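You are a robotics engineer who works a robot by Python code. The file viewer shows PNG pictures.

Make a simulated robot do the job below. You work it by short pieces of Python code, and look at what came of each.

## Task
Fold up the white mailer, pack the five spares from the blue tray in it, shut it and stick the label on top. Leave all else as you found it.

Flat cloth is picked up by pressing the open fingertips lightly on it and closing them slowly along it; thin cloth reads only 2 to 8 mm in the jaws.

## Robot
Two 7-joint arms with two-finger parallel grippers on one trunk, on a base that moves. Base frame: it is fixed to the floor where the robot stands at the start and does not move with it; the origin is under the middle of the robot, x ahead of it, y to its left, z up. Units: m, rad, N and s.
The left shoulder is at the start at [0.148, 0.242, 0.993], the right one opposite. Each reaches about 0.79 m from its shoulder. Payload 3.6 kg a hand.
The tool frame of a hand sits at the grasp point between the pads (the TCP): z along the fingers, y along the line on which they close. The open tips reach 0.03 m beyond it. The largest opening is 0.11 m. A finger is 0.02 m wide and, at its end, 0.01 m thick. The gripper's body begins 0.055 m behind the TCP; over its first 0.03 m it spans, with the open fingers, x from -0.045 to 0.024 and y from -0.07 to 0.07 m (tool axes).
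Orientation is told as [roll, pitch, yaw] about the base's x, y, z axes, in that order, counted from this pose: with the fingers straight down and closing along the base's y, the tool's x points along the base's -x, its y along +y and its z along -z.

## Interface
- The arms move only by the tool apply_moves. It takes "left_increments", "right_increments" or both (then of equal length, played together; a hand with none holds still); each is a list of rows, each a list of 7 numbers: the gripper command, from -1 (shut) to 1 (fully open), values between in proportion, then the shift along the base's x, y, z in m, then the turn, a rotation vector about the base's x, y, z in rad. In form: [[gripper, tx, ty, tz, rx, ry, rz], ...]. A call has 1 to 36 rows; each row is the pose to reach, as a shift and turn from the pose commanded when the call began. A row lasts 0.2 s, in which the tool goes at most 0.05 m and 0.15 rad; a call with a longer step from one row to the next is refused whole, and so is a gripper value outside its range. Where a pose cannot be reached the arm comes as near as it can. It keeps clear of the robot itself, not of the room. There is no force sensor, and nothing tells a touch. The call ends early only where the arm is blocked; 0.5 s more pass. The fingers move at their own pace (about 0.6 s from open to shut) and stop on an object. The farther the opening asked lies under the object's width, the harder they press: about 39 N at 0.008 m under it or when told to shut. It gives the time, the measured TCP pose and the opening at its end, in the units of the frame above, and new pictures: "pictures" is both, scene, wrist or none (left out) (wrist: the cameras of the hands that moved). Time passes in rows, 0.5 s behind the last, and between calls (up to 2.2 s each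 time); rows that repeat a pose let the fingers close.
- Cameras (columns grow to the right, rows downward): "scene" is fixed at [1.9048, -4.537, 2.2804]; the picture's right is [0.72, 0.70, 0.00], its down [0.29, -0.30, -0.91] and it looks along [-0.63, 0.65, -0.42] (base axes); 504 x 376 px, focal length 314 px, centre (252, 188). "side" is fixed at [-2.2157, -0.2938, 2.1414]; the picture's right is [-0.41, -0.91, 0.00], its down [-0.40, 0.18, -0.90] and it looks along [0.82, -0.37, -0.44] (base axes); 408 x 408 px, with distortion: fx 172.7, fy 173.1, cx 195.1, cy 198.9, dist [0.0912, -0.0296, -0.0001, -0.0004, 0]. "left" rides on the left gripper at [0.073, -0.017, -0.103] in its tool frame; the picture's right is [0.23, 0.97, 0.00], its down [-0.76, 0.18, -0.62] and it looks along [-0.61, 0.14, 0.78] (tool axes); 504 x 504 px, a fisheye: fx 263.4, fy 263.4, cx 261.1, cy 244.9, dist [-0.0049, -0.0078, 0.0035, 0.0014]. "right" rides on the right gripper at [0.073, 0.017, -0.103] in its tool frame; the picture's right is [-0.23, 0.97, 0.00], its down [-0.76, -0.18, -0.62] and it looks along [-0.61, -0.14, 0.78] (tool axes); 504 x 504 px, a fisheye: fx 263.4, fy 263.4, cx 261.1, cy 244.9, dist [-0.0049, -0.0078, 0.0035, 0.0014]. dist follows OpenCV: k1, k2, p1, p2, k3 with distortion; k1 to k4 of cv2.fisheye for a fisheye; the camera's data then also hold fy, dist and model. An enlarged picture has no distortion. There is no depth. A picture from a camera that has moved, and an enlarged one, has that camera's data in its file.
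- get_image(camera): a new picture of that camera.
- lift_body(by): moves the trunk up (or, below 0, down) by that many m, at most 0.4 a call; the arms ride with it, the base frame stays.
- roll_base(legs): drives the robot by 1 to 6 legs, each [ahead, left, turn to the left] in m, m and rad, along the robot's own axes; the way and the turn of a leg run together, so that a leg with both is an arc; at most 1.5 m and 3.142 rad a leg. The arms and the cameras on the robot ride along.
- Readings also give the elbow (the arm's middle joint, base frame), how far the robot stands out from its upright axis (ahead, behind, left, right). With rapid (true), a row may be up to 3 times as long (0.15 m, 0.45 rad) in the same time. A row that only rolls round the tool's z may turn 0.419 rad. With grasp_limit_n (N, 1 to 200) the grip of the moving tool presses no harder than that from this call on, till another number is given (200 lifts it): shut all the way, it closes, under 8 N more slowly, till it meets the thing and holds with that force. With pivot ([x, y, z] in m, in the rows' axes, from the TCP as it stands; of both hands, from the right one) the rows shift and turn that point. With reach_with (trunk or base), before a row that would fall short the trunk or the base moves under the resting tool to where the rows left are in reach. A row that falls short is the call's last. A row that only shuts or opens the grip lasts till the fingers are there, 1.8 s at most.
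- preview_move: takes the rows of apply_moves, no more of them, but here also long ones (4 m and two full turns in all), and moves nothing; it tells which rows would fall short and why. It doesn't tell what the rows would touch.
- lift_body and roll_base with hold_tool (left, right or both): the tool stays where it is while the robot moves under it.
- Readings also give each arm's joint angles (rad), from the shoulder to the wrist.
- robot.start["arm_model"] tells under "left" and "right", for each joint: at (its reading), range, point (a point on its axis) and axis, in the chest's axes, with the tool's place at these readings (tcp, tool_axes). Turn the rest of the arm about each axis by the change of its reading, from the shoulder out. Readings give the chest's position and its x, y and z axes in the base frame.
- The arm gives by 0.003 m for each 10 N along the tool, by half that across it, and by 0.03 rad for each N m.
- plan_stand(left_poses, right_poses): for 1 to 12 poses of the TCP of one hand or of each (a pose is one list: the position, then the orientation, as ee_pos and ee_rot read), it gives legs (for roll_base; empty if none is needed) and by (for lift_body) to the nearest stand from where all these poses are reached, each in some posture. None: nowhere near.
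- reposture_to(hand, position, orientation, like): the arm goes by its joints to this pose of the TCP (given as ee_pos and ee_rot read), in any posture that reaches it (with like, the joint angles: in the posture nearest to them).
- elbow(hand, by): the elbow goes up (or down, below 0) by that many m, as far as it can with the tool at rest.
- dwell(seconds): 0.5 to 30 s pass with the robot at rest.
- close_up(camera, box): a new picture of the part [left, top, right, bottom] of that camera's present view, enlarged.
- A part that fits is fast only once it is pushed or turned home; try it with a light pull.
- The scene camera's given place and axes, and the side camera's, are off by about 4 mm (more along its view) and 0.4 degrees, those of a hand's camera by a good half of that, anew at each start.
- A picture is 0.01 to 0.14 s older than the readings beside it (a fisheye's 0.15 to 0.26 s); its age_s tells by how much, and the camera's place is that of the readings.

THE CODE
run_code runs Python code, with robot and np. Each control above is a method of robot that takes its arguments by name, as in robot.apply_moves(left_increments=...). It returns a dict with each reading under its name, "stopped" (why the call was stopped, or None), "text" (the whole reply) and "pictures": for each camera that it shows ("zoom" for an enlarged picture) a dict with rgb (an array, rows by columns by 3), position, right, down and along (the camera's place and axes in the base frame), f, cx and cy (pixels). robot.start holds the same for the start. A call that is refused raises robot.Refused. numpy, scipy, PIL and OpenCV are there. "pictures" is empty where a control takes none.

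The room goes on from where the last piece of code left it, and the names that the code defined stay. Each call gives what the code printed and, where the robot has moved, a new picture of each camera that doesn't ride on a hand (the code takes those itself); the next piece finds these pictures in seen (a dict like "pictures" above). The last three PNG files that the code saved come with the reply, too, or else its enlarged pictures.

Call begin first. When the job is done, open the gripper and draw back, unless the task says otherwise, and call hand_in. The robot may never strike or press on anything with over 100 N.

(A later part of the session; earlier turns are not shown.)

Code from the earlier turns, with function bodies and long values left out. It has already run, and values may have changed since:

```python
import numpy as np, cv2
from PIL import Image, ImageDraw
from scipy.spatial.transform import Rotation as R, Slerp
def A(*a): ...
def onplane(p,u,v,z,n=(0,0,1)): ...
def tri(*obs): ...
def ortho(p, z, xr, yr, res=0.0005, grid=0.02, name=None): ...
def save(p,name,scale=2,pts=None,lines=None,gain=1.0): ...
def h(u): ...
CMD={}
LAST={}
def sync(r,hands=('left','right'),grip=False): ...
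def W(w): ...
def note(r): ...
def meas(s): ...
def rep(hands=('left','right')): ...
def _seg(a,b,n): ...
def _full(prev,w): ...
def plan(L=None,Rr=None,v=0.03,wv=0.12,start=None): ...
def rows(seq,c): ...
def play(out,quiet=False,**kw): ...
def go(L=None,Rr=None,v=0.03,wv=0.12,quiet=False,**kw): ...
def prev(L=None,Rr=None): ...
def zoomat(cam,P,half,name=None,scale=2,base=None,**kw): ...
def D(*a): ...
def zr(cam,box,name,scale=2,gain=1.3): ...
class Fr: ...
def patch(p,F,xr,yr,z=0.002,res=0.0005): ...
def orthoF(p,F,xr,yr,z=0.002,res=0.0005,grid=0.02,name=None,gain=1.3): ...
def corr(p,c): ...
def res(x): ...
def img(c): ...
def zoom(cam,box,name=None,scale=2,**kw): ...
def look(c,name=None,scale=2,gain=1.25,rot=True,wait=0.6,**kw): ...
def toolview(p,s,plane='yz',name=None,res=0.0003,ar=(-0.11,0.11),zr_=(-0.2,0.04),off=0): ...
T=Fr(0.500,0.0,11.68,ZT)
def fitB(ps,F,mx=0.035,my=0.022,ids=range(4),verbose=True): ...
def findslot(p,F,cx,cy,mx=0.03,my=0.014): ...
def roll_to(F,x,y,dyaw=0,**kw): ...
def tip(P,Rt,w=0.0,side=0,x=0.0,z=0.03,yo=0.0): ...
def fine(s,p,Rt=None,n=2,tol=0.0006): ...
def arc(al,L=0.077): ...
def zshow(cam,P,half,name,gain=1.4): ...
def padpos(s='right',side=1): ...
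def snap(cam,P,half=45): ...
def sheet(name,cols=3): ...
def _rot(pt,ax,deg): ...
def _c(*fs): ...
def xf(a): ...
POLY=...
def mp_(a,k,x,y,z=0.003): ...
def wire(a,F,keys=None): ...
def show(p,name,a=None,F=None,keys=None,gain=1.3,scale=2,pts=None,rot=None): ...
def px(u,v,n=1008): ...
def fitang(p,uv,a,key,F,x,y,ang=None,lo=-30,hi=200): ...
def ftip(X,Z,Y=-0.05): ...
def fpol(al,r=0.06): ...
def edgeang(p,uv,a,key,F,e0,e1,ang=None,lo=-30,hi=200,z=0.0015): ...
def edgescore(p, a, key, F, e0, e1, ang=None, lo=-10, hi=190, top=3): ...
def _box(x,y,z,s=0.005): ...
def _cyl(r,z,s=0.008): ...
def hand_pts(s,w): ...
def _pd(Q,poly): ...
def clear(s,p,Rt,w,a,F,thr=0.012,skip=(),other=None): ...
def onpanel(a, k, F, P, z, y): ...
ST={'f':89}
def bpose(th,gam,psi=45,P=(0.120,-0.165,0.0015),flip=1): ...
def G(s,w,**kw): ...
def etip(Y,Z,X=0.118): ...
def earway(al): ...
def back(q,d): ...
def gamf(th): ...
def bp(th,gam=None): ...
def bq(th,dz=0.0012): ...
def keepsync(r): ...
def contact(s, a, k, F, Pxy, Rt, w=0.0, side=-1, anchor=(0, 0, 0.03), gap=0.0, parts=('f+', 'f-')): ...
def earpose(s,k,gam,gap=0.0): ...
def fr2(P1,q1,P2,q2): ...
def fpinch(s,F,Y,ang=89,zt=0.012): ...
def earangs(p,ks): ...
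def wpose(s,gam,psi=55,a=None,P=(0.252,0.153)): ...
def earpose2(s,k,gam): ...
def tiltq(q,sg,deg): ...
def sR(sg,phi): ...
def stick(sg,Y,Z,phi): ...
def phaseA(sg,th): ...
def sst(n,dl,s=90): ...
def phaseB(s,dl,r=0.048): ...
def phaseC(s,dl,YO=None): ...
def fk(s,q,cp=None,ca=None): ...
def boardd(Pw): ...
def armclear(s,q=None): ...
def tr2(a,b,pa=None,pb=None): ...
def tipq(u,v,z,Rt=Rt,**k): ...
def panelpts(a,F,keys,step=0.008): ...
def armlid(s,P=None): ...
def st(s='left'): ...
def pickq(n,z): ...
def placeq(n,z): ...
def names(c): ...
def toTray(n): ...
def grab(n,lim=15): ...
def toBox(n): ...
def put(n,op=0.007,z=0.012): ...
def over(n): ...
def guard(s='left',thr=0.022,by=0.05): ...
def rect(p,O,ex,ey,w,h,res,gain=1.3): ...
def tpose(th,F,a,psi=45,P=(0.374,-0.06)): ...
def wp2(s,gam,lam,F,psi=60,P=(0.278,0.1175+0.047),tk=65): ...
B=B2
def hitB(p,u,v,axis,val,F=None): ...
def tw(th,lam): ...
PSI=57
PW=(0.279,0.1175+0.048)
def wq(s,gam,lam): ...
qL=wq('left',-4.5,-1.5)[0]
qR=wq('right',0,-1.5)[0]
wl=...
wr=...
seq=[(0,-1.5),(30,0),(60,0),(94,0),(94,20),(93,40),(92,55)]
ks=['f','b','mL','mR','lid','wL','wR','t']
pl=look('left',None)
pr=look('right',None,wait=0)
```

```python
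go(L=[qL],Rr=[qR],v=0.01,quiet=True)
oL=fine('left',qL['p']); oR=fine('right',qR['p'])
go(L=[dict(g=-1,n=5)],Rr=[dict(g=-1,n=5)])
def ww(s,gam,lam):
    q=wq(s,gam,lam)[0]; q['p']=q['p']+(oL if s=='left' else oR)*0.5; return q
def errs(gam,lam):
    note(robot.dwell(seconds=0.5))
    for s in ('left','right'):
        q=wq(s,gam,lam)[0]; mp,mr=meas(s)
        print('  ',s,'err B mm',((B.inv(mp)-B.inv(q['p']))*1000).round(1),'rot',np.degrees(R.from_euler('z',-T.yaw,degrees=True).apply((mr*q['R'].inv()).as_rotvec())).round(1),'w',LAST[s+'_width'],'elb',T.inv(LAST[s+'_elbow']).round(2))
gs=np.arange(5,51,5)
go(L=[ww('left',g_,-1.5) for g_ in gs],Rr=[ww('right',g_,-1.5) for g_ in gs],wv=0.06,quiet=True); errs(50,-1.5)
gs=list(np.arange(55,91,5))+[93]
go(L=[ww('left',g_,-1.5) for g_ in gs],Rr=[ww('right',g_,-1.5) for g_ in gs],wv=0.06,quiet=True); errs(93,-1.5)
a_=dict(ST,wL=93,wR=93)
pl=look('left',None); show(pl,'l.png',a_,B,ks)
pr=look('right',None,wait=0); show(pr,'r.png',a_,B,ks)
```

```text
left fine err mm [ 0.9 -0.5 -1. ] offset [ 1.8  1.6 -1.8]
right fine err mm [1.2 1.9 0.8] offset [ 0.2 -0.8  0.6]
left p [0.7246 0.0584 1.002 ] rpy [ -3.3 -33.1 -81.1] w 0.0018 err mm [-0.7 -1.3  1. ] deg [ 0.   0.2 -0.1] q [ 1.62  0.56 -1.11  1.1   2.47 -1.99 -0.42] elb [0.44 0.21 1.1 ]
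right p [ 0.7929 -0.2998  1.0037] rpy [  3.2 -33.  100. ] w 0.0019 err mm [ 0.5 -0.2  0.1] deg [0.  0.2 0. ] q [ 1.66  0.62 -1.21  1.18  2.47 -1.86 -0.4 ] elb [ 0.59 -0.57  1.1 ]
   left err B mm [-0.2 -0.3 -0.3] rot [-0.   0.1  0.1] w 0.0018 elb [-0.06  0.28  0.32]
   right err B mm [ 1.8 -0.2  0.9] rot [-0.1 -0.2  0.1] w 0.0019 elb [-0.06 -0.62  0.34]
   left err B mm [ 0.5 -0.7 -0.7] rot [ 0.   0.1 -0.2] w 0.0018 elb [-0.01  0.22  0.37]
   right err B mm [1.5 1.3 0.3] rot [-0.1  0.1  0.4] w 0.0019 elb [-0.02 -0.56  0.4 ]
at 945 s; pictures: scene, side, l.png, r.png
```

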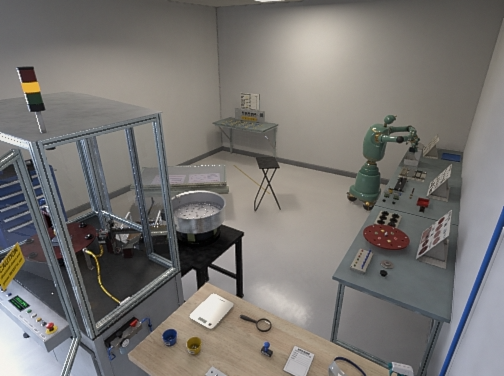

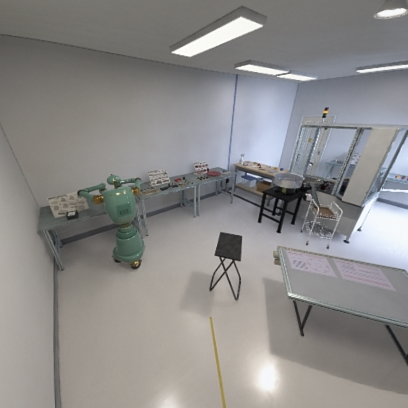

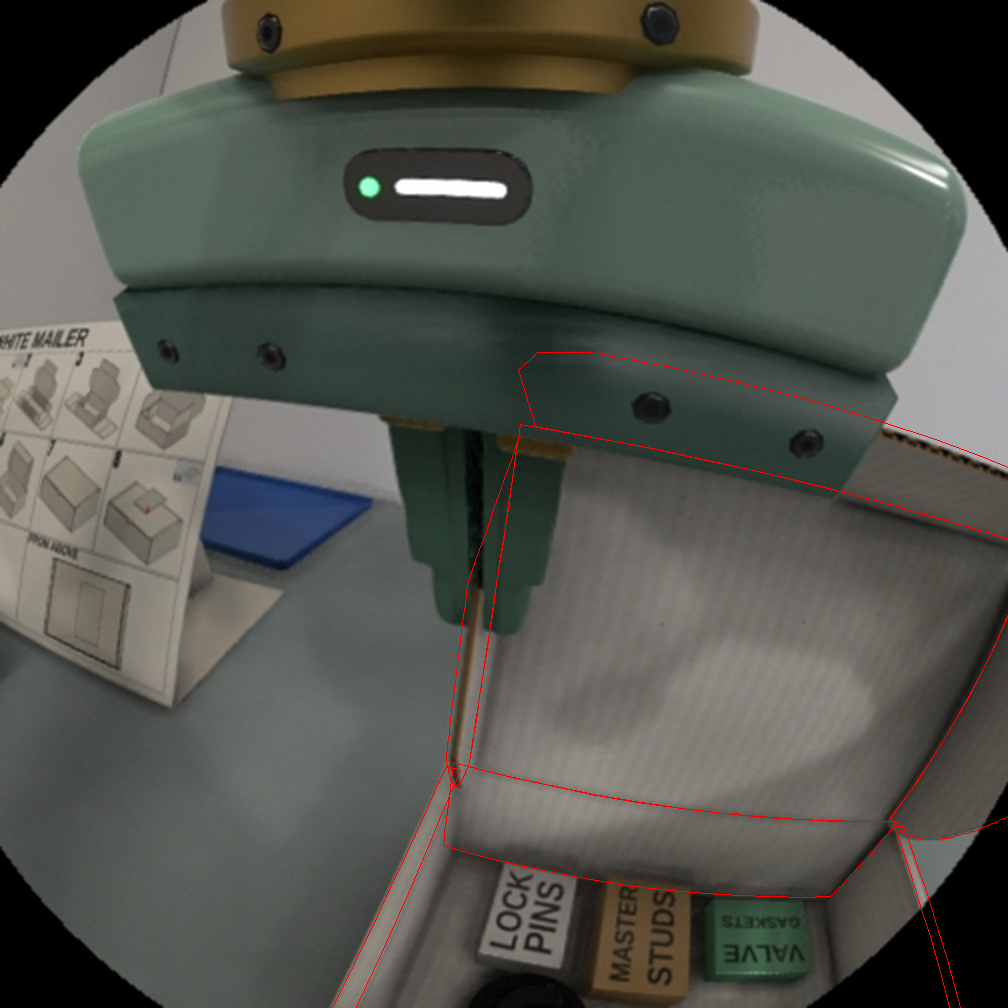

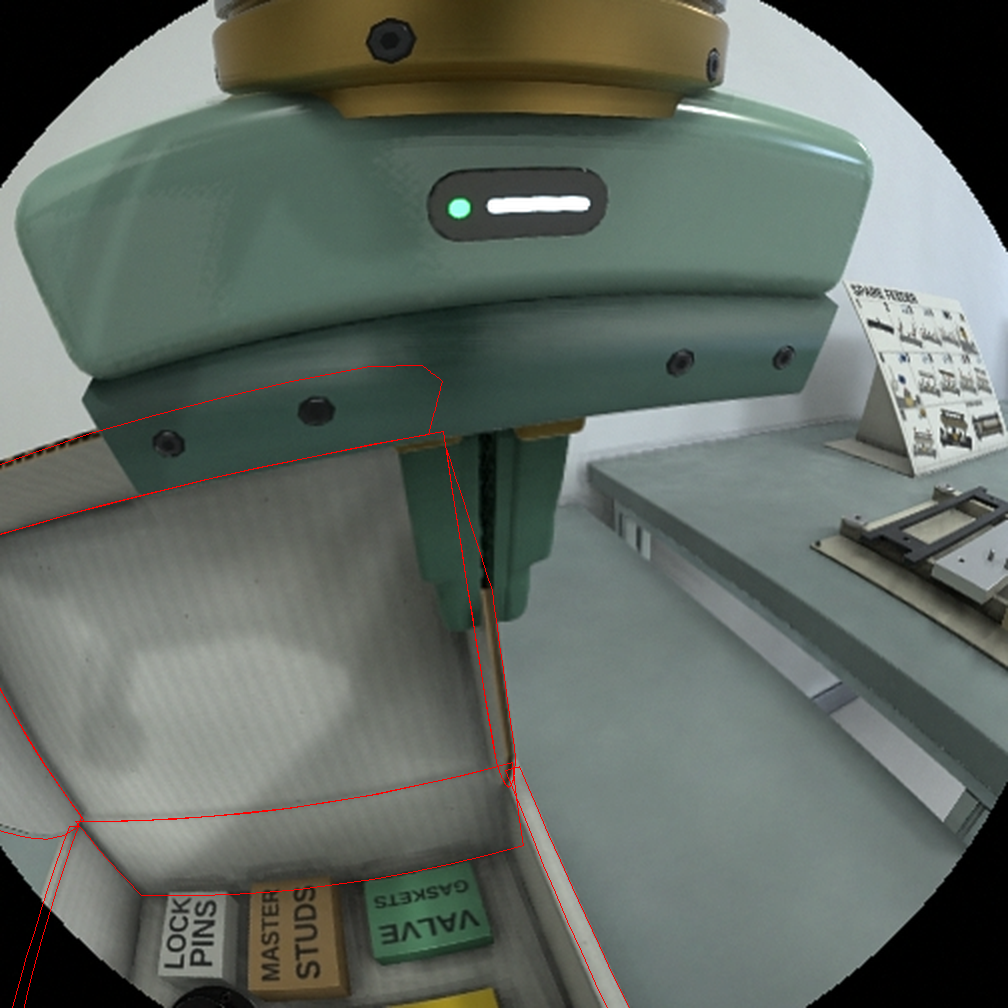

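```python
ls=np.arange(0,31,3)
go(L=[ww('left',93,l_) for l_ in ls],Rr=[ww('right',93,l_) for l_ in ls],wv=0.04,quiet=True); errs(93,30)
a_=dict(ST,wL=93,wR=93,lid=30)
pl=look('left',None); show(pl,'l.png',a_,B,['f','b','mL','mR','lid'])
zl=zshow('left',B.p(0.055,0.118,0.08),50,'zl.png'); zr=zshow('right',B.p(0.055,-0.118,0.08),50,'zr.png')
```

```text
left err B mm [ 1.1 -1.5 -0.5] rot [ 0.1  0.3 -0.3] w 0.0018 elb [-0.01  0.22  0.31]
   right err B mm [1.  0.8 0.7] rot [-0.1  0.2  0.4] w 0.0019 elb [-0.01 -0.55  0.35]
at 950 s; pictures: scene, side, l.png, zl.png, zr.png
```

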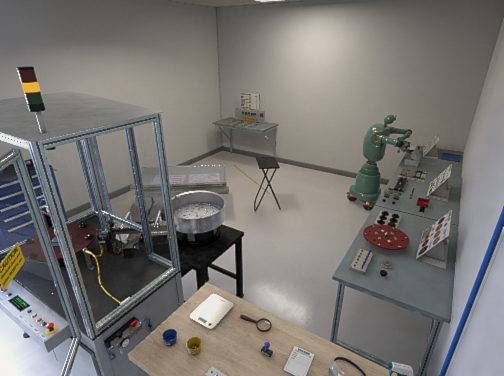

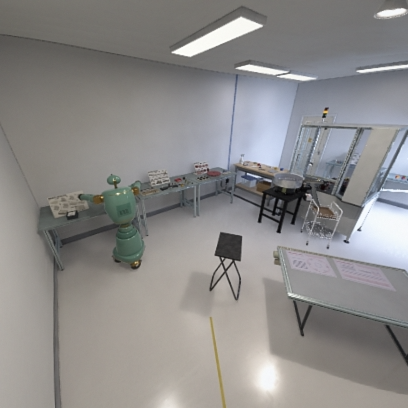

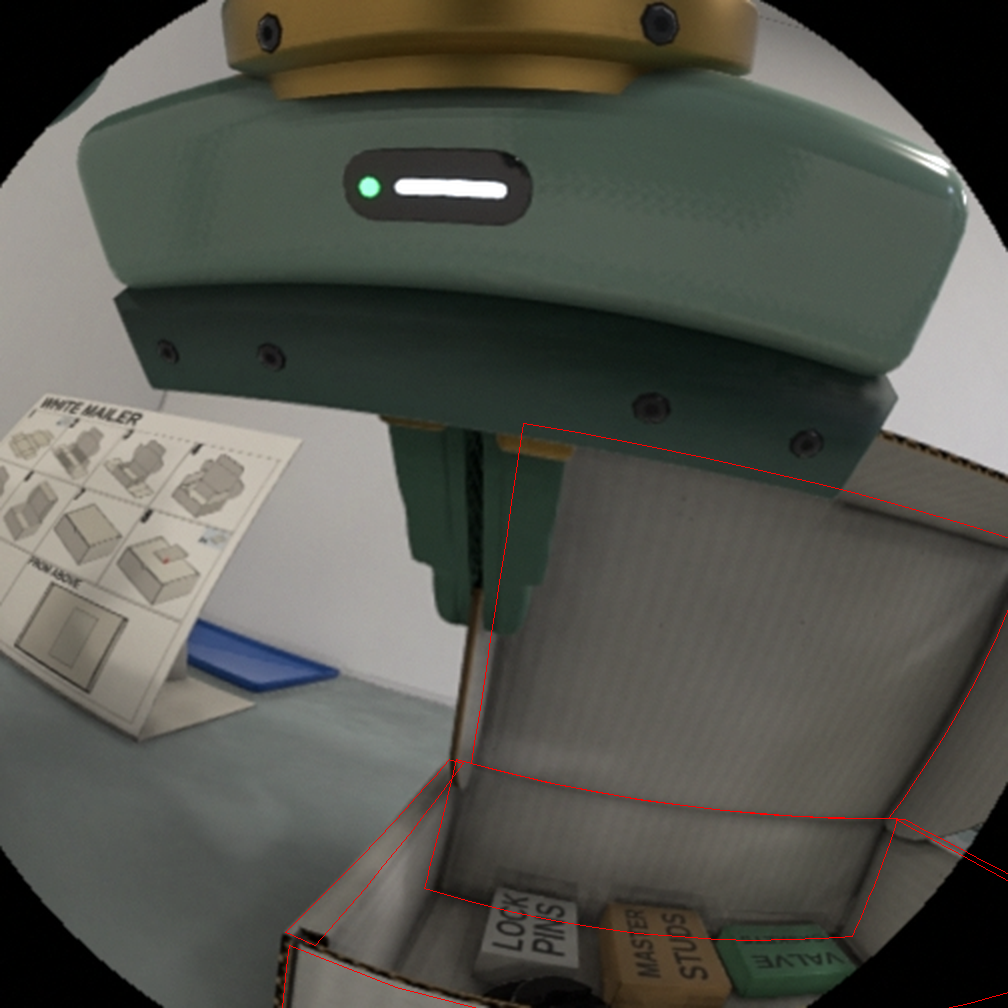

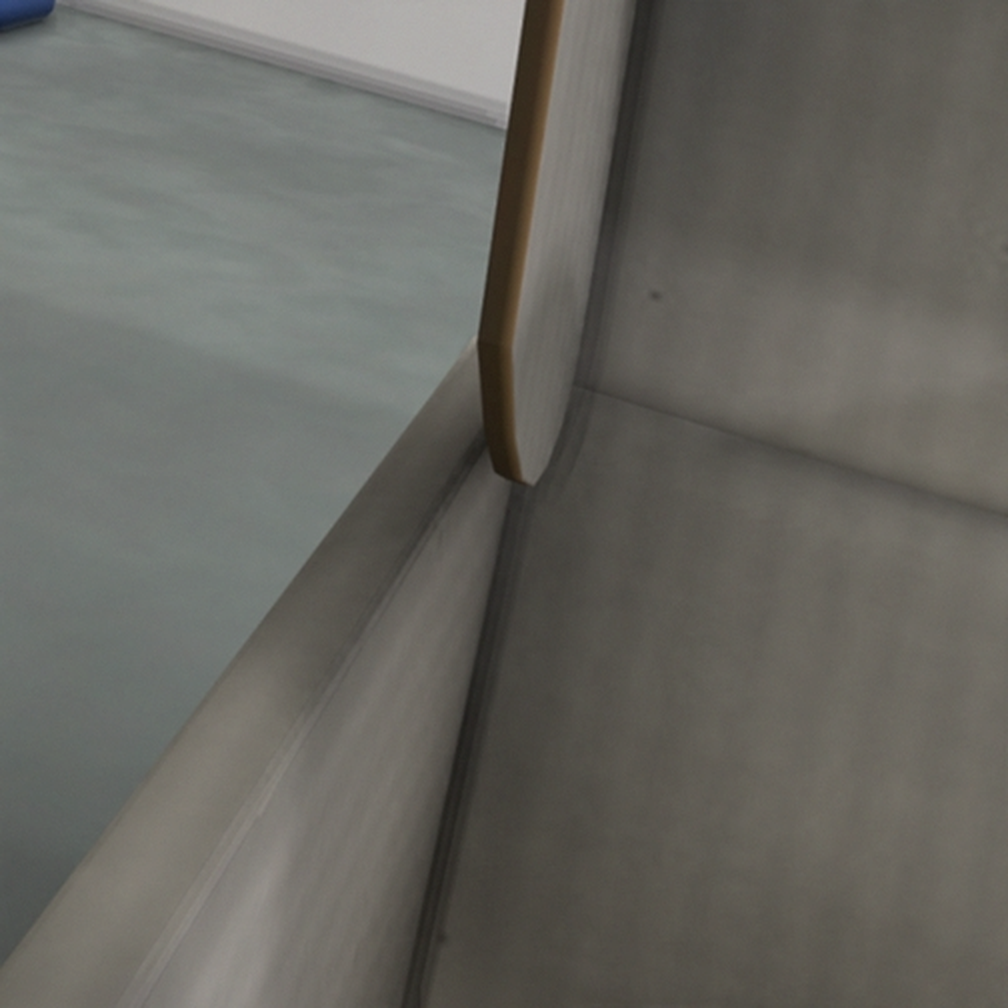

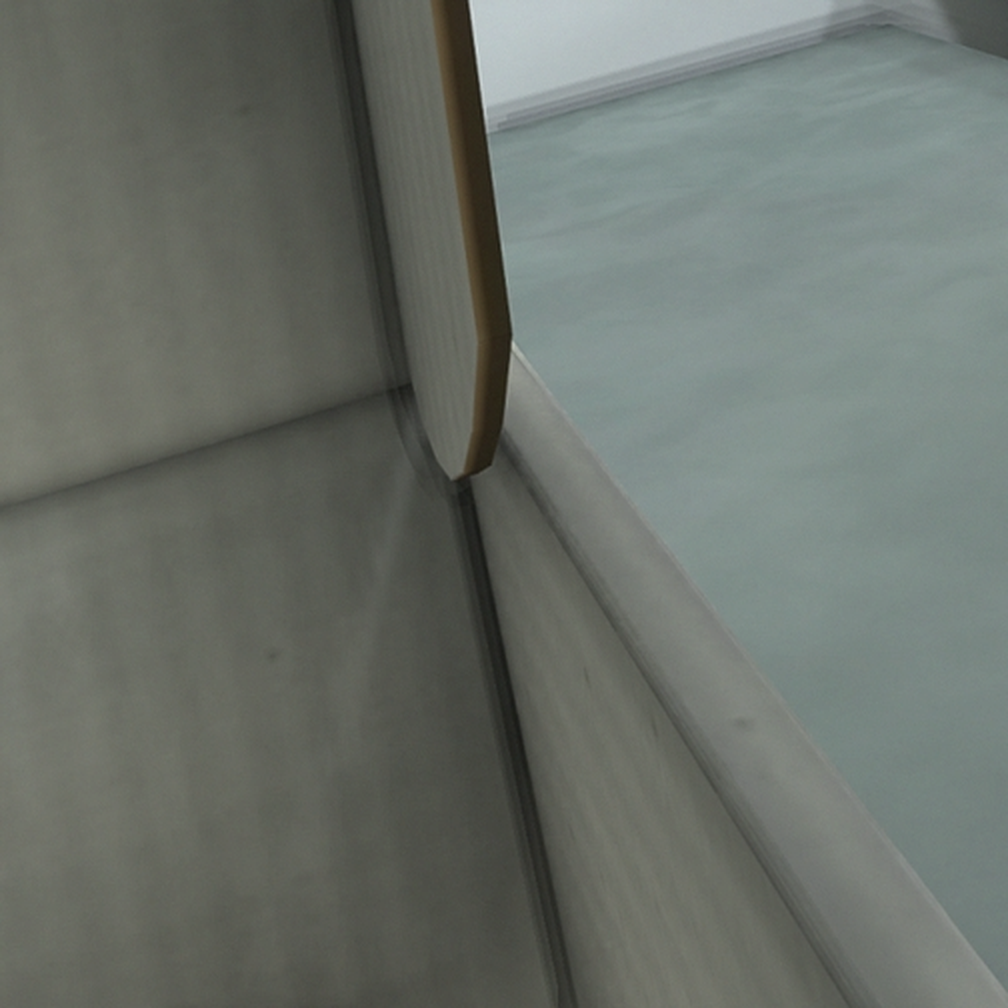

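```python
ls=np.arange(33,46,3)
go(L=[ww('left',93,l_) for l_ in ls],Rr=[ww('right',93,l_) for l_ in ls],wv=0.04,quiet=True); errs(93,45)
ls=np.arange(48,55,3)
go(L=[ww('left',92,l_) for l_ in ls],Rr=[ww('right',92,l_) for l_ in ls],wv=0.04,quiet=True); errs(92,54)
a_=dict(ST,wL=92,wR=92,lid=54)
pl=look('left',None); show(pl,'l.png',a_,B,['f','b','mL','mR','lid'])
zoom('scene',[390,125,440,163],'s.png')
```

```text
left err B mm [ 0.4 -1.9 -0.6] rot [ 0.3  0.2 -0.3] w 0.0018 elb [-0.04  0.22  0.22]
   right err B mm [1.  1.7 2.1] rot [-0.3  0.3  0.1] w 0.0019 elb [-0.04 -0.55  0.23]
   left err B mm [-1.7 -1.5 -1.1] rot [0.2 0.1 0.1] w 0.0018 elb [-0.07  0.22  0.18]
   right err B mm [ 0.8 -0.2  0.4] rot [-0.2  0.2  0.2] w 0.0019 elb [-0.07 -0.56  0.19]
at 956 s; pictures: scene, side, l.png, s.png
```

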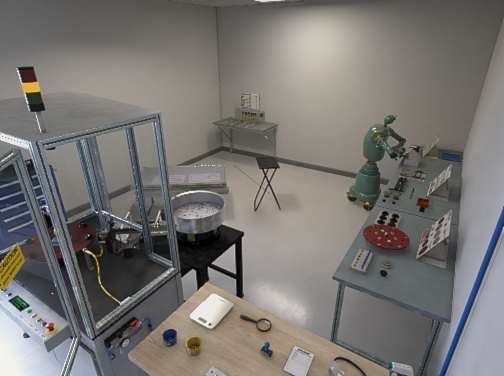

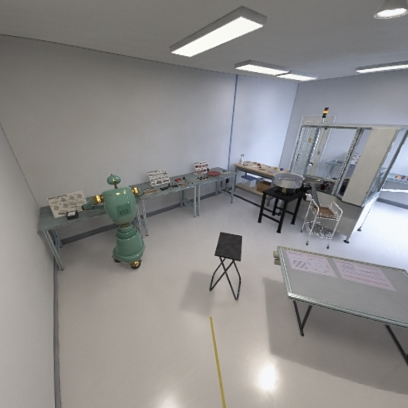

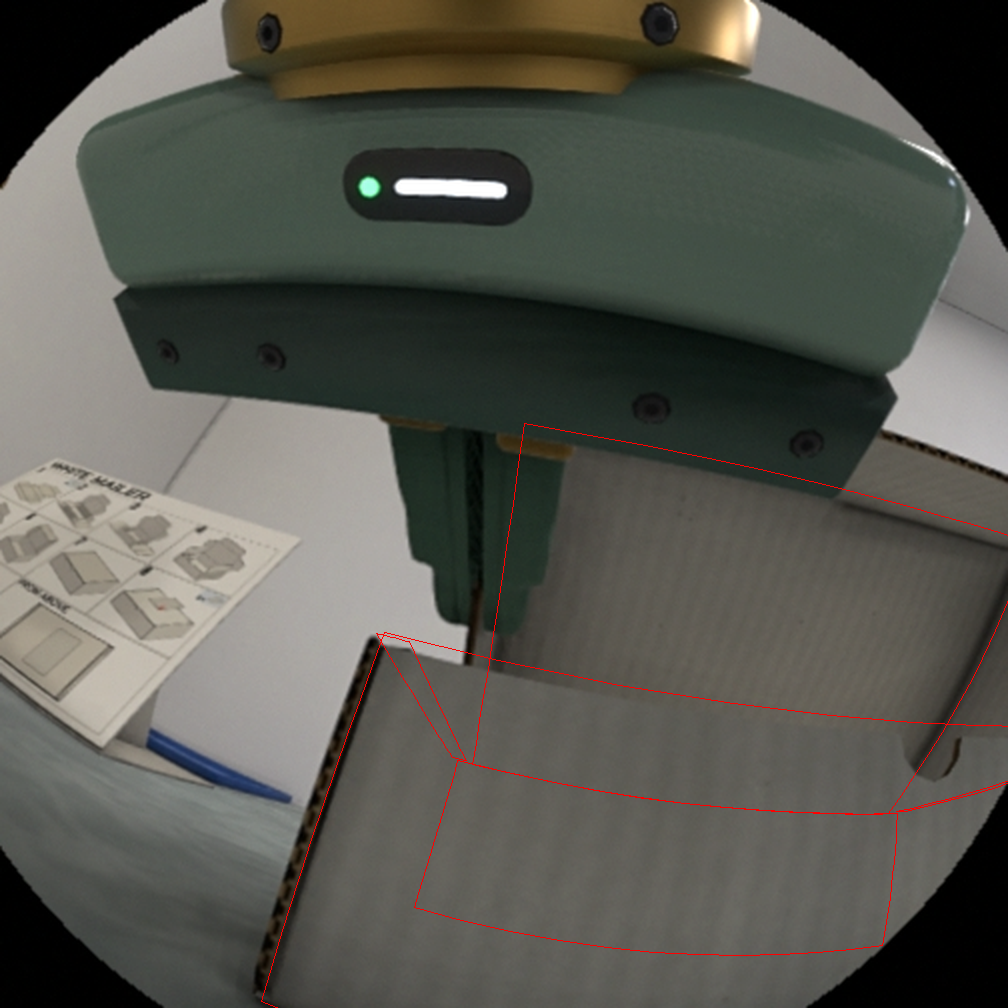

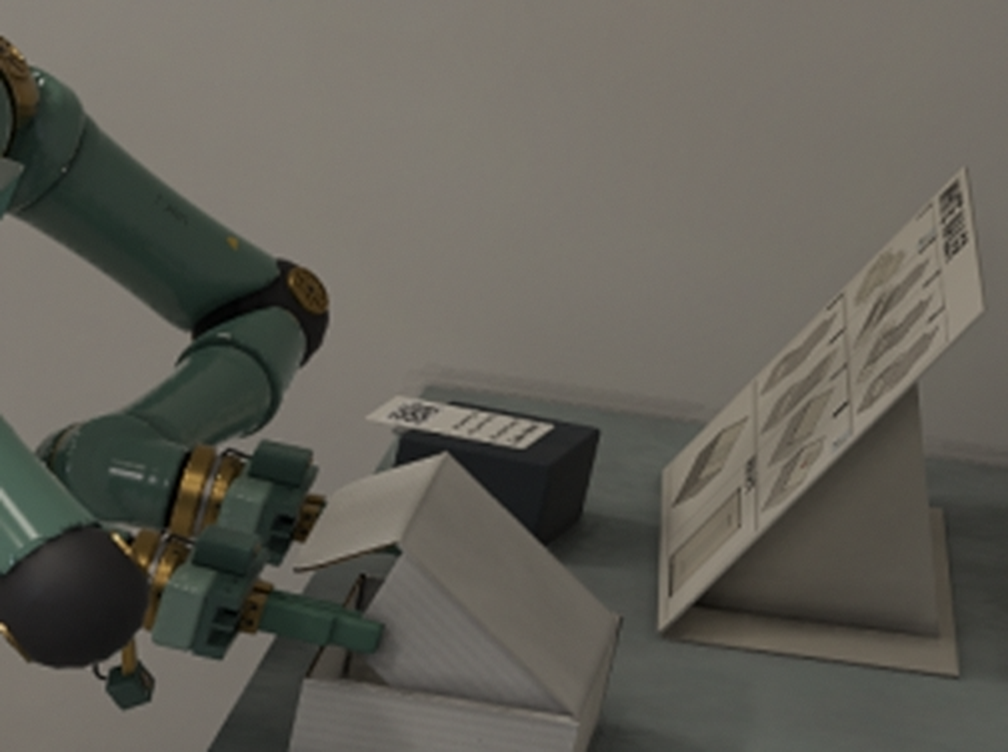

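```python
go(L=[dict(w=0.014,n=4)],Rr=[dict(w=0.014,n=4)],quiet=True)
go(L=[dict(d=B.v(-0.035,0.0,0.002))],Rr=[dict(d=B.v(-0.035,0,0.002))],v=0.008,quiet=True)
pl=look('left',None); show(pl,'l.png',a_,B,['f','b','mL','mR','lid','t'])
zoom('scene',[390,125,440,163],'s.png')
```

```text
at 959 s; pictures: scene, side, l.png, s.png
```

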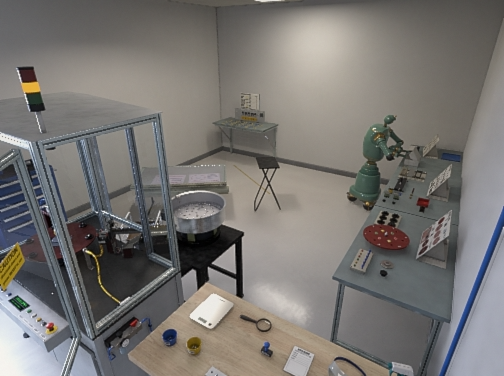

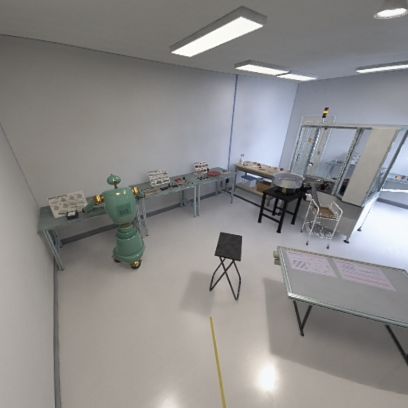

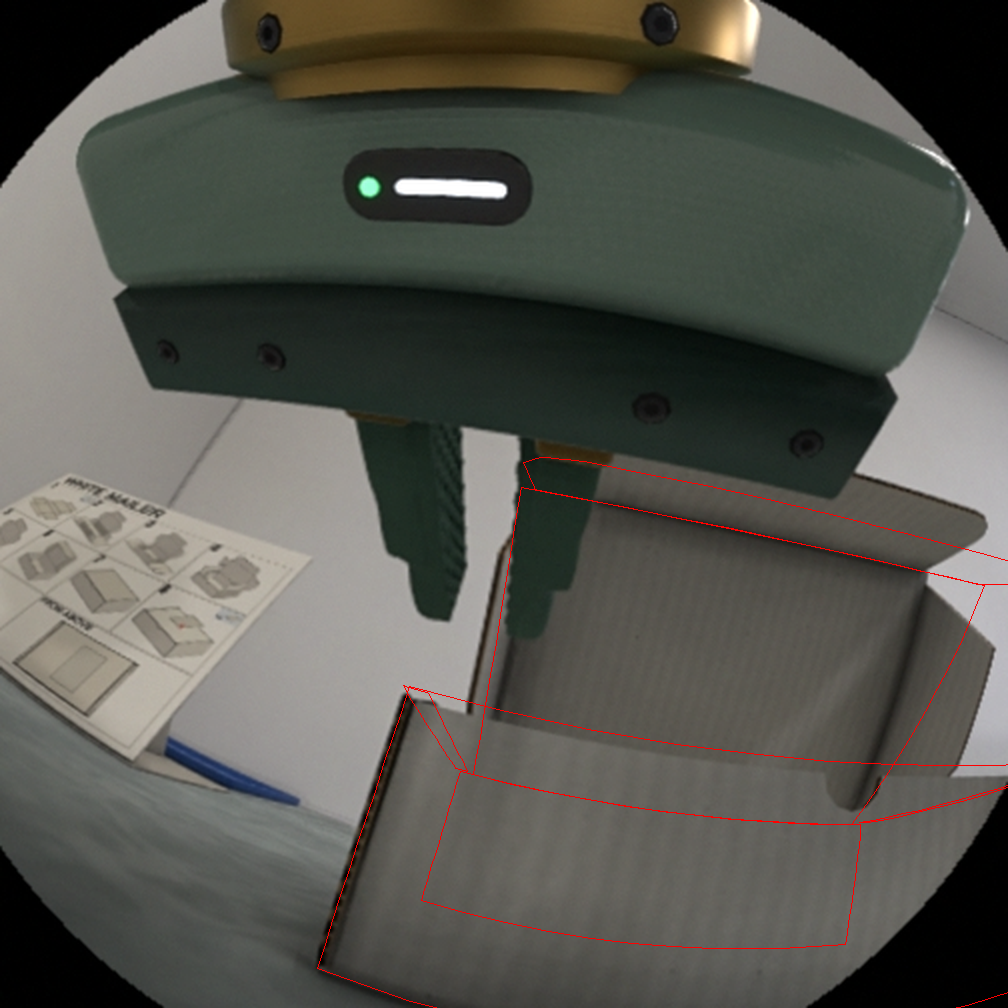

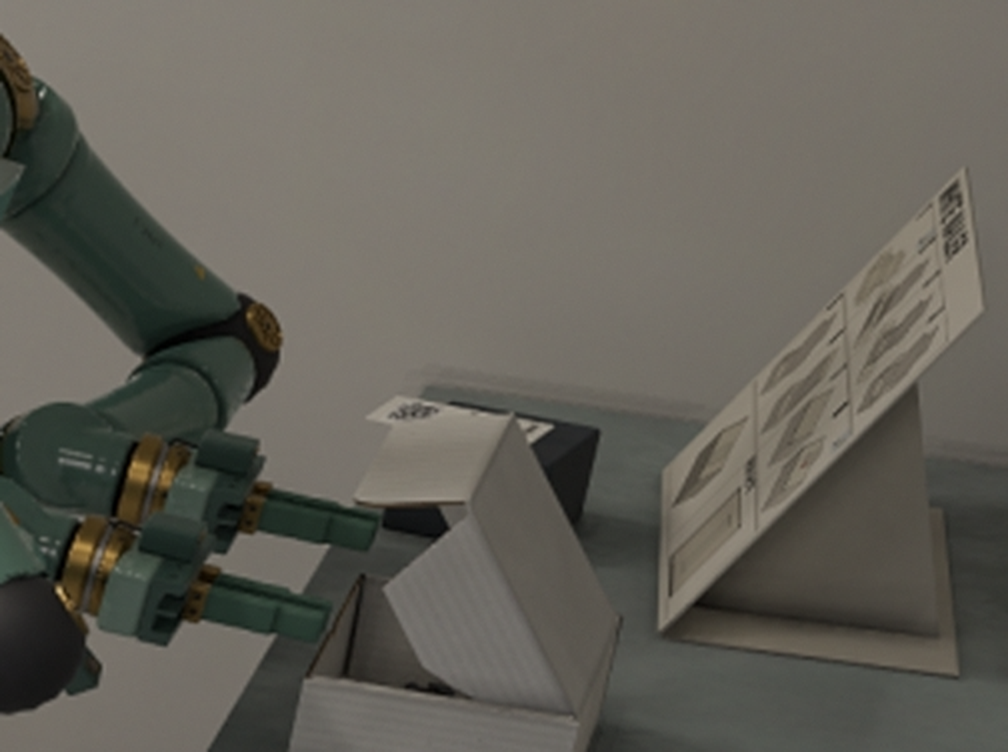

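```python
ST.update(wL=90,wR=90,lid=36); LP=panelpts(ST,B,['lid','t','wL','wR'],0.012)
wl=[dict(d=B.v(-0.01,0.06,0.03)),dict(p=B.p(-0.06,0.24,0.25),R=B.D(0,-40,0)),dict(p=B.p(0.0,0.24,0.25),R=B.D(0,0,-45))]
wr=[dict(d=B.v(-0.01,-0.06,0.03)),dict(p=B.p(-0.06,-0.23,0.20),R=B.D(0,-45,25),w=0.11),dict(p=B.p(-0.02,-0.22,0.15),R=B.D(0,-40,80))]
for s,w_ in (('left',wl),('right',wr)):
    for x in w_[1:]: print(s,clear(s,x['p'],x['R'],0.11,ST,B,thr=0.04))
go(L=wl,Rr=wr); st(); st('right')
pr=look('right',None); show(pr,'r.png',ST,B,ks)
zr=zshow('right',B.p(0.0,-0.118,0.13),130,'zr.png')
```

```text
left []
left []
right []
right []
STOPPED: None ['left hand out of reach, approached as far as the arm can: row 3 (row 3: joint 4 at its end (1 is at the shoulder); short by 0.009 m and 0.0 rad)', 'right hand out of reach, approached as far as the arm can: row 3 (row 3: joint 4 at its end (1 is at the shoulder); short by 0.015 m and 0.0 rad)', "left joints allow a turn about the tool's z of: [6.109, -2.443]", "right joints allow a turn about the tool's z of: [2.443, -6.109]"]
left p [0.5231 0.0013 0.9199] rpy [-20.7 -85.5  33.7] w 0.0146 err mm [0. 0. 0.] deg [0. 0. 0.] q [ 1.06  0.8  -1.84  2.52 -0.02 -2.3   2.47] elb [0.33 0.25 0.96]
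right p [ 0.5896 -0.322   0.9218] rpy [ 20.3 -85.4  -9.6] w 0.0138 err mm [0. 0. 0.] deg [0. 0. 0.] q [ 1.1   0.79 -1.88  2.52  0.01 -2.31  2.5 ] elb [ 0.51 -0.62  0.97]
   board 0.346 lid 0.143 elb [-0.12   0.275  0.179] tcp [ 0.023 -0.003  0.139] q [ 1.06  0.8  -1.84  2.52 -0.02 -2.3   2.47]
   board 0.591 lid 0.141 elb [-0.113 -0.614  0.188] tcp [ 0.023 -0.333  0.141] q [ 1.1   0.79 -1.88  2.52  0.01 -2.31  2.5 ]
at 961 s; pictures: scene, side, r.png, zr.png
```

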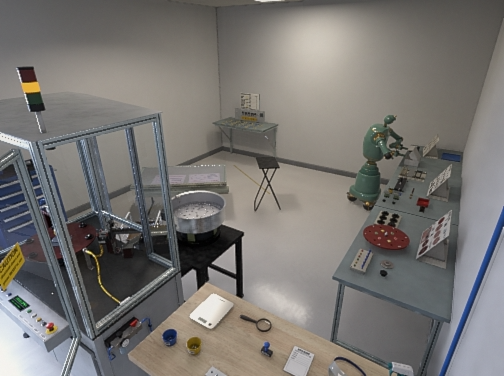

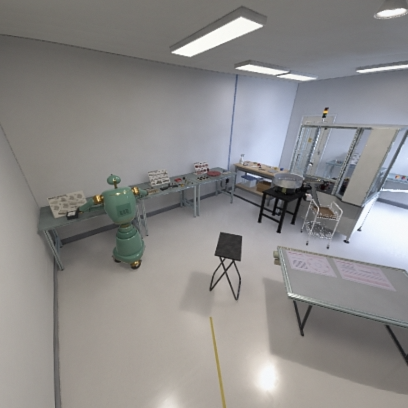

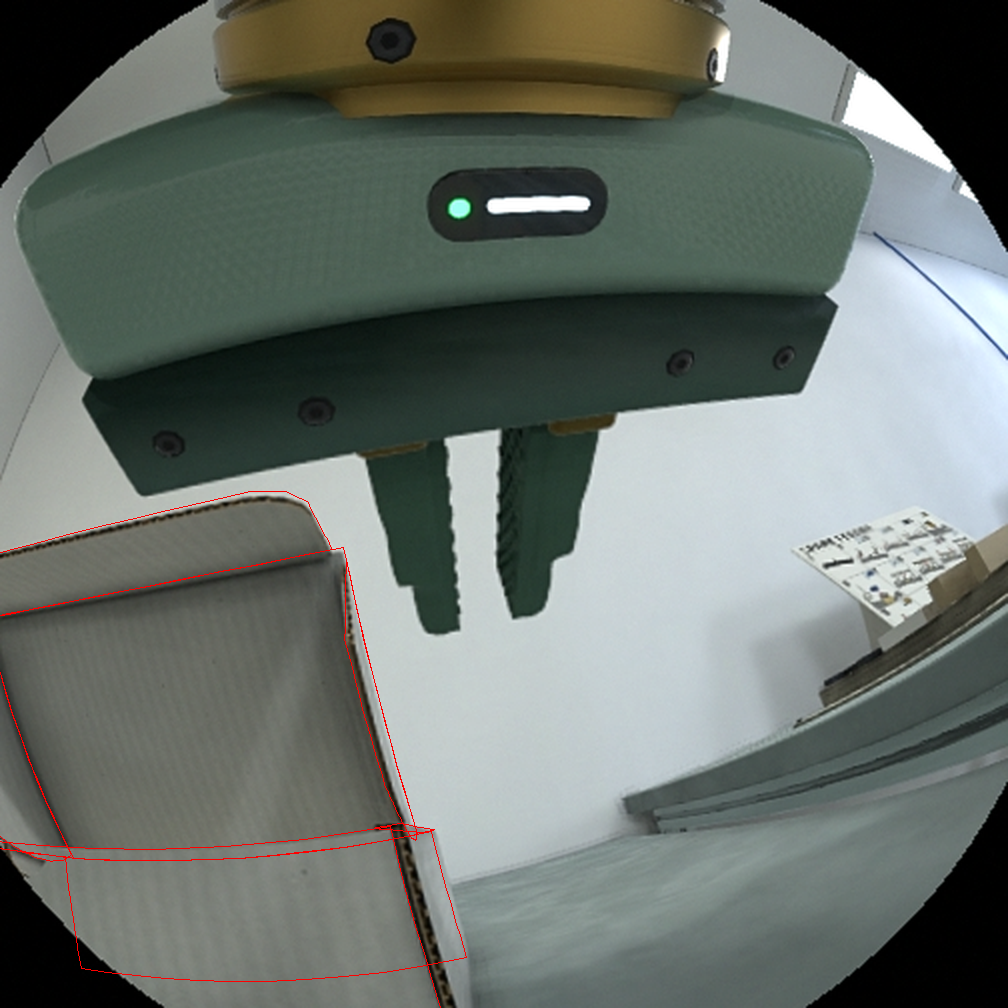

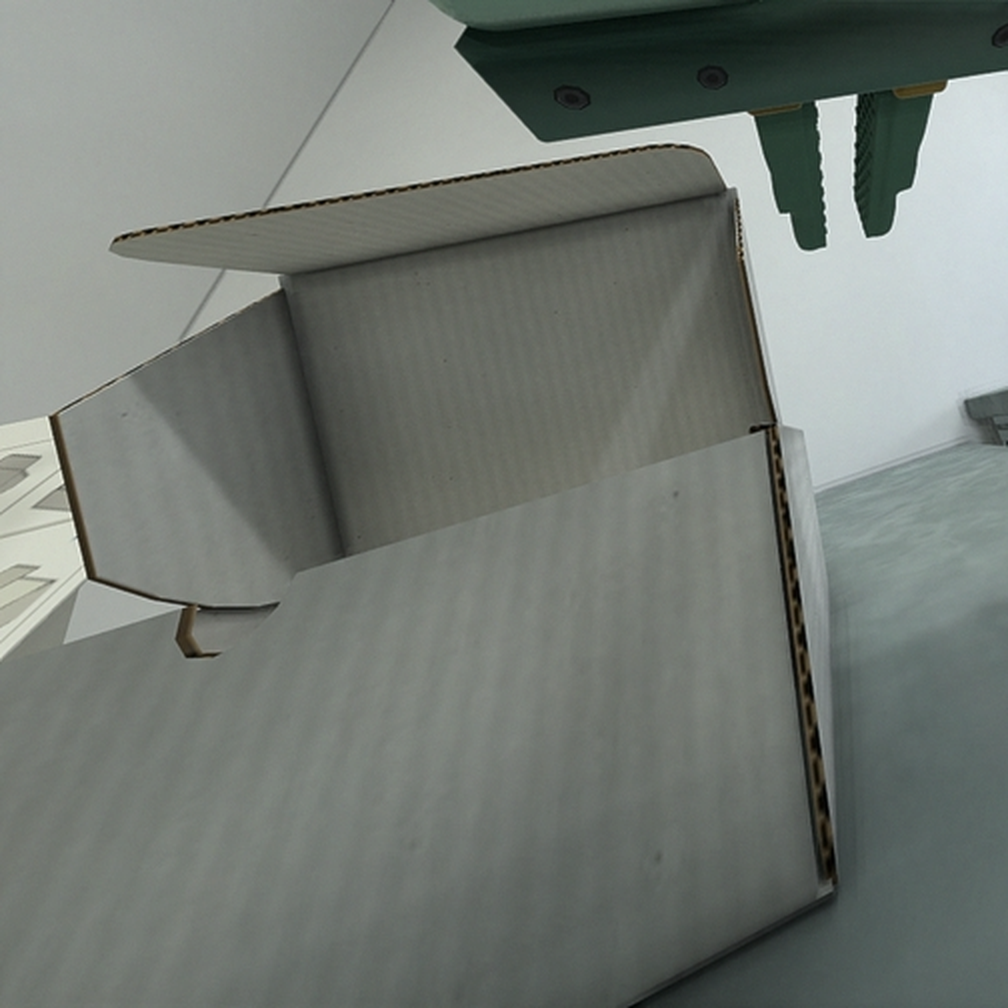

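```python
wl=[dict(p=B.p(-0.05,0.22,0.18),R=B.D(0,-60,0)),dict(p=B.p(-0.02,0.24,0.23),R=B.D(0,-30,0)),dict(p=B.p(0.02,0.24,0.25),R=B.D(0,0,-45))]
wr=[dict(p=B.p(-0.05,-0.22,0.18),R=B.D(0,-60,0)),dict(p=B.p(-0.04,-0.23,0.19),R=B.D(0,-45,35),w=0.11),dict(p=B.p(-0.02,-0.22,0.16),R=B.D(0,-40,80))]
for s,w_ in (('left',wl),('right',wr)):
    for x in w_: print(s,clear(s,x['p'],x['R'],0.11,ST,B,thr=0.04))
t_=prev(L=wl,Rr=wr)['text']
if t_.startswith('every'):
    go(L=wl,Rr=wr); st(); st('right')
    pr=look('right',None); show(pr,'r.png',ST,B,ks)
    zr=zshow('right',B.p(0.0,-0.118,0.11),120,'zr.png')
```

```text
left ['f--t 38', 'f--wL 35']
left []
left []
right ['f+-t 38', 'f+-wR 35']
right []
right []
left hand would fall short: row 1, 2, 3 (row 1: joint 4 at its end (1 is at the shoulder); short by 0.09 m and 0.436 rad; another posture of the arm reaches the last pose; with reach_with the robot looks for a place from which the rows are in reach)
right hand would fall short: row 1, 2, 3 (row 1: joint 4 at its end (1 is at the shoulder); short by 0.091 m and 0.436 rad; another posture of the arm reaches the last pose; with reach_with the robot looks for a place from which the rows are in reach)
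at 961 s; pictures: scene, side
```

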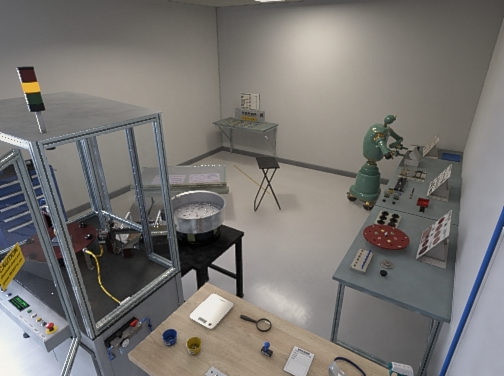

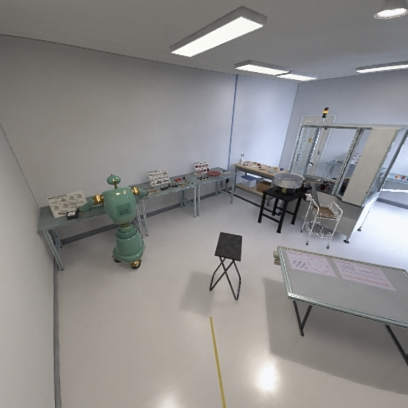

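```python
wl=[dict(p=B.p(-0.075,0.205,0.145),R=B.D(0,-85,0)),dict(p=B.p(0.0,0.22,0.16),R=B.D(0,-70,0)),dict(p=B.p(0.02,0.24,0.20),R=B.D(0,-30,0)),dict(p=B.p(0.02,0.24,0.25),R=B.D(0,0,-45))]
wr=[dict(p=B.p(-0.075,-0.205,0.145),R=B.D(0,-85,0)),dict(p=B.p(0.0,-0.22,0.16),R=B.D(0,-70,0)),dict(p=B.p(0.01,-0.23,0.18),R=B.D(0,-45,35),w=0.11),dict(p=B.p(0.0,-0.22,0.16),R=B.D(0,-40,80))]
for s,w_ in (('left',wl),('right',wr)):
    for x in w_: print(s,clear(s,x['p'],x['R'],0.03,ST,B,thr=0.03))
t_=prev(L=wl,Rr=wr)['text']
if t_.startswith('every'):
    go(L=wl,Rr=wr); st(); st('right')
    pr=look('right',None); show(pr,'r.png',ST,B,ks)
    zr=zshow('right',B.p(0.0,-0.118,0.11),120,'zr.png')
```

```text
left []
left []
left []
left []
right []
right []
right []
right []
every row is in reach
left p [0.6365 0.0995 1.0299] rpy [ -0.1  -0.2 -33.2] w 0.0146 err mm [-1.1 -0.4 -0.6] deg [-0.2 -0.1  0.1] q [ 2.1   0.76 -1.72  1.62  2.47 -2.01  0.73] elb [0.39 0.25 1.2 ]
right p [ 0.7123 -0.3522  0.9389] rpy [ -0.3 -40.4  91.7] w 0.11 err mm [ 1.1  2.4 -1.6] deg [ 0.4 -0.2 -0.1] q [ 1.96  1.06 -1.92  1.79  2.45 -1.01 -0.69] elb [ 0.52 -0.68  1.14]
   board 0.238 lid 0.17 elb [-0.054  0.27   0.415] tcp [0.154 0.07  0.249] q [ 2.1   0.76 -1.72  1.62  2.47 -2.01  0.73]
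   board 0.652 lid 0.149 elb [-0.119 -0.672  0.362] tcp [ 0.137 -0.388  0.158] q [ 1.96  1.06 -1.92  1.79  2.45 -1.01 -0.69]
at 966 s; pictures: scene, side, r.png, zr.png
```

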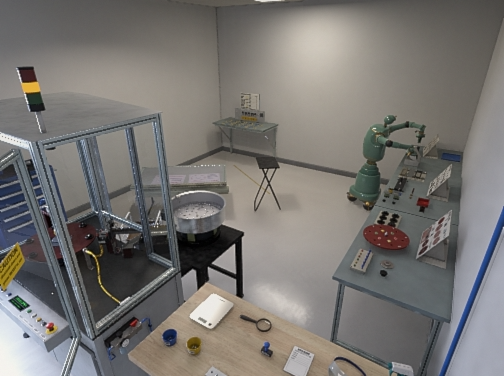

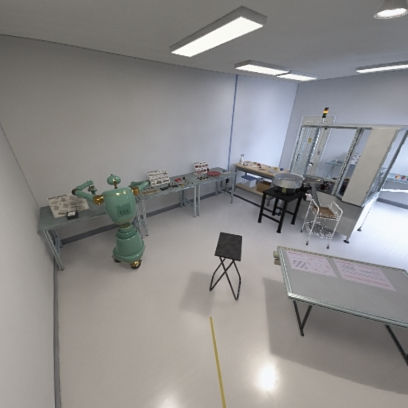

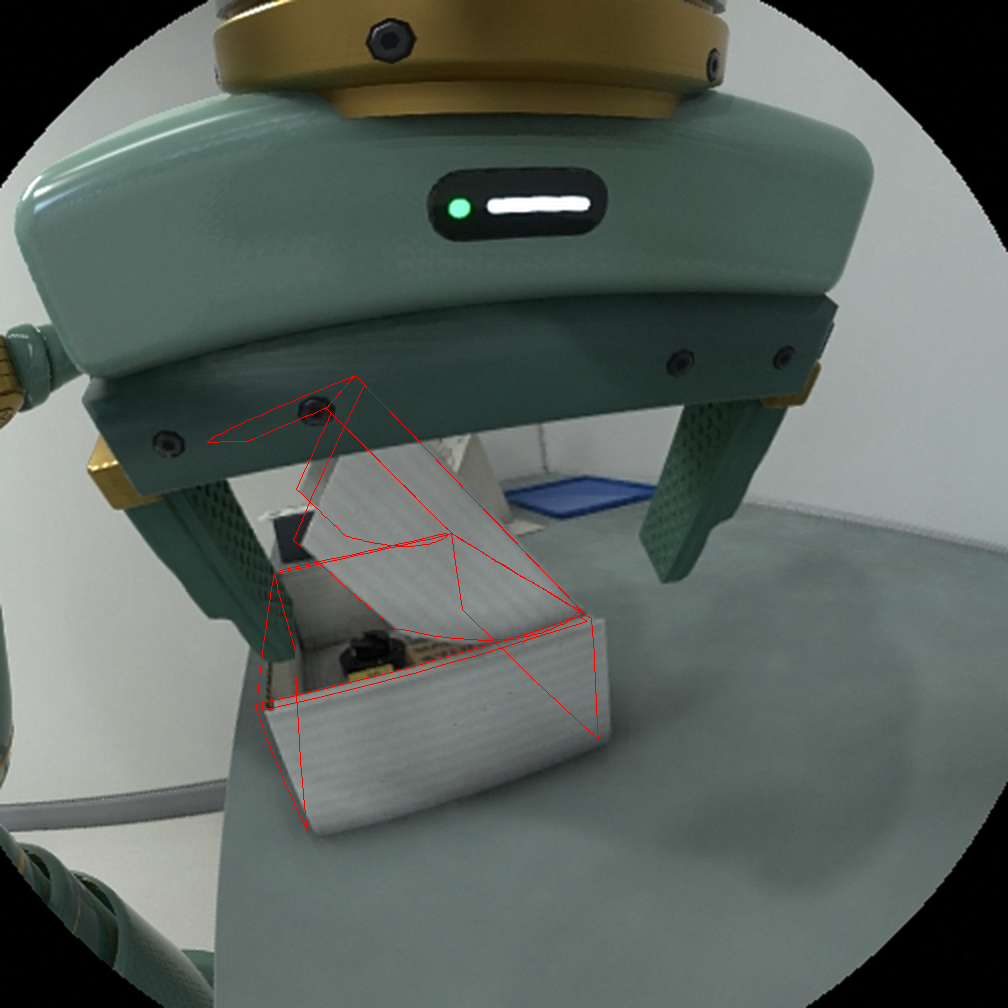

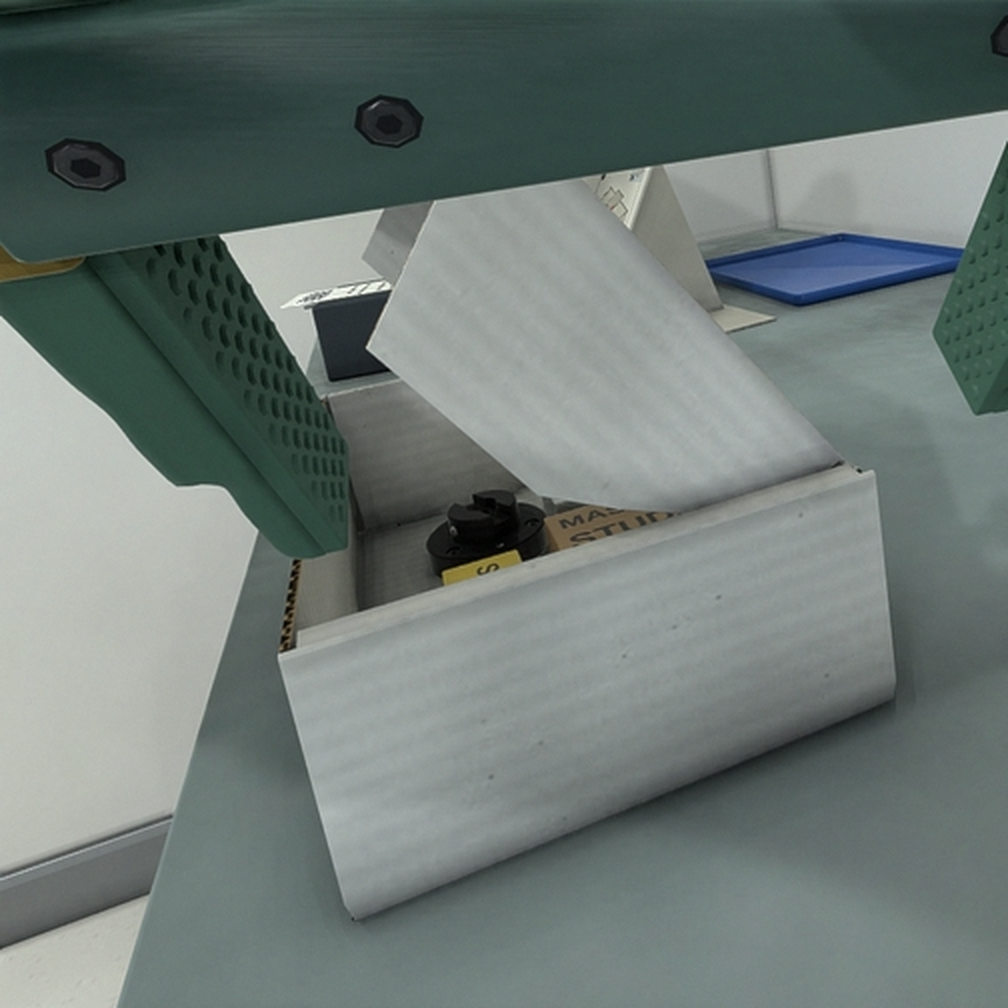

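```python
def sideview(p,Y,name,xr=(-0.13,0.12),zr_=(-0.01,0.23),res=0.00025,gain=1.3):
    im=rect(p,B.p(xr[0],Y,zr_[1]),B.v(1,0,0),A(0,0,-1),xr[1]-xr[0],zr_[1]-zr_[0],res,gain)
    d=ImageDraw.Draw(im,'RGBA')
    for x in np.arange(np.ceil(xr[0]/0.01-1e-6)*0.01,xr[1],0.01):
        u=(x-xr[0])/res; d.line([(u,0),(u,im.height)],fill=(0,0,255,40)); d.text((u+2,2),'%.0f'%(x*1000),fill=(0,0,255,255))
    for z in np.arange(np.ceil(zr_[0]/0.01-1e-6)*0.01,zr_[1],0.01):
        v=(zr_[1]-z)/res; d.line([(0,v),(im.width,v)],fill=(255,0,0,40)); d.text((2,v-11),'%.0f'%(z*1000),fill=(255,0,0,255))
    if name: im.save(name)
    return im
sideview(zr,-0.129,'a.png',zr_=(-0.01,0.10)); sideview(zr,-0.118,'b.png',zr_=(0.06,0.2))
print(B.inv(zr['position']))
for x,y in POLY['wR']: print(mp_(ST,'wR',x/1000,y/1000,0.0015).round(4))
```

```text
[-0.0356 -0.3401  0.1883]
[ 0.0826 -0.1175  0.0809]
[-0.0051 -0.1175  0.2063]
[-0.0467 -0.1175  0.1479]
[-0.0122 -0.1175  0.0988]
[ 0.0102 -0.1175  0.0876]
[ 0.0284 -0.1175  0.0808]
[ 0.0449 -0.1175  0.0765]
[ 0.0604 -0.1175  0.0752]
[ 0.0729 -0.1175  0.0766]
at 966 s; pictures: a.png, b.png
```

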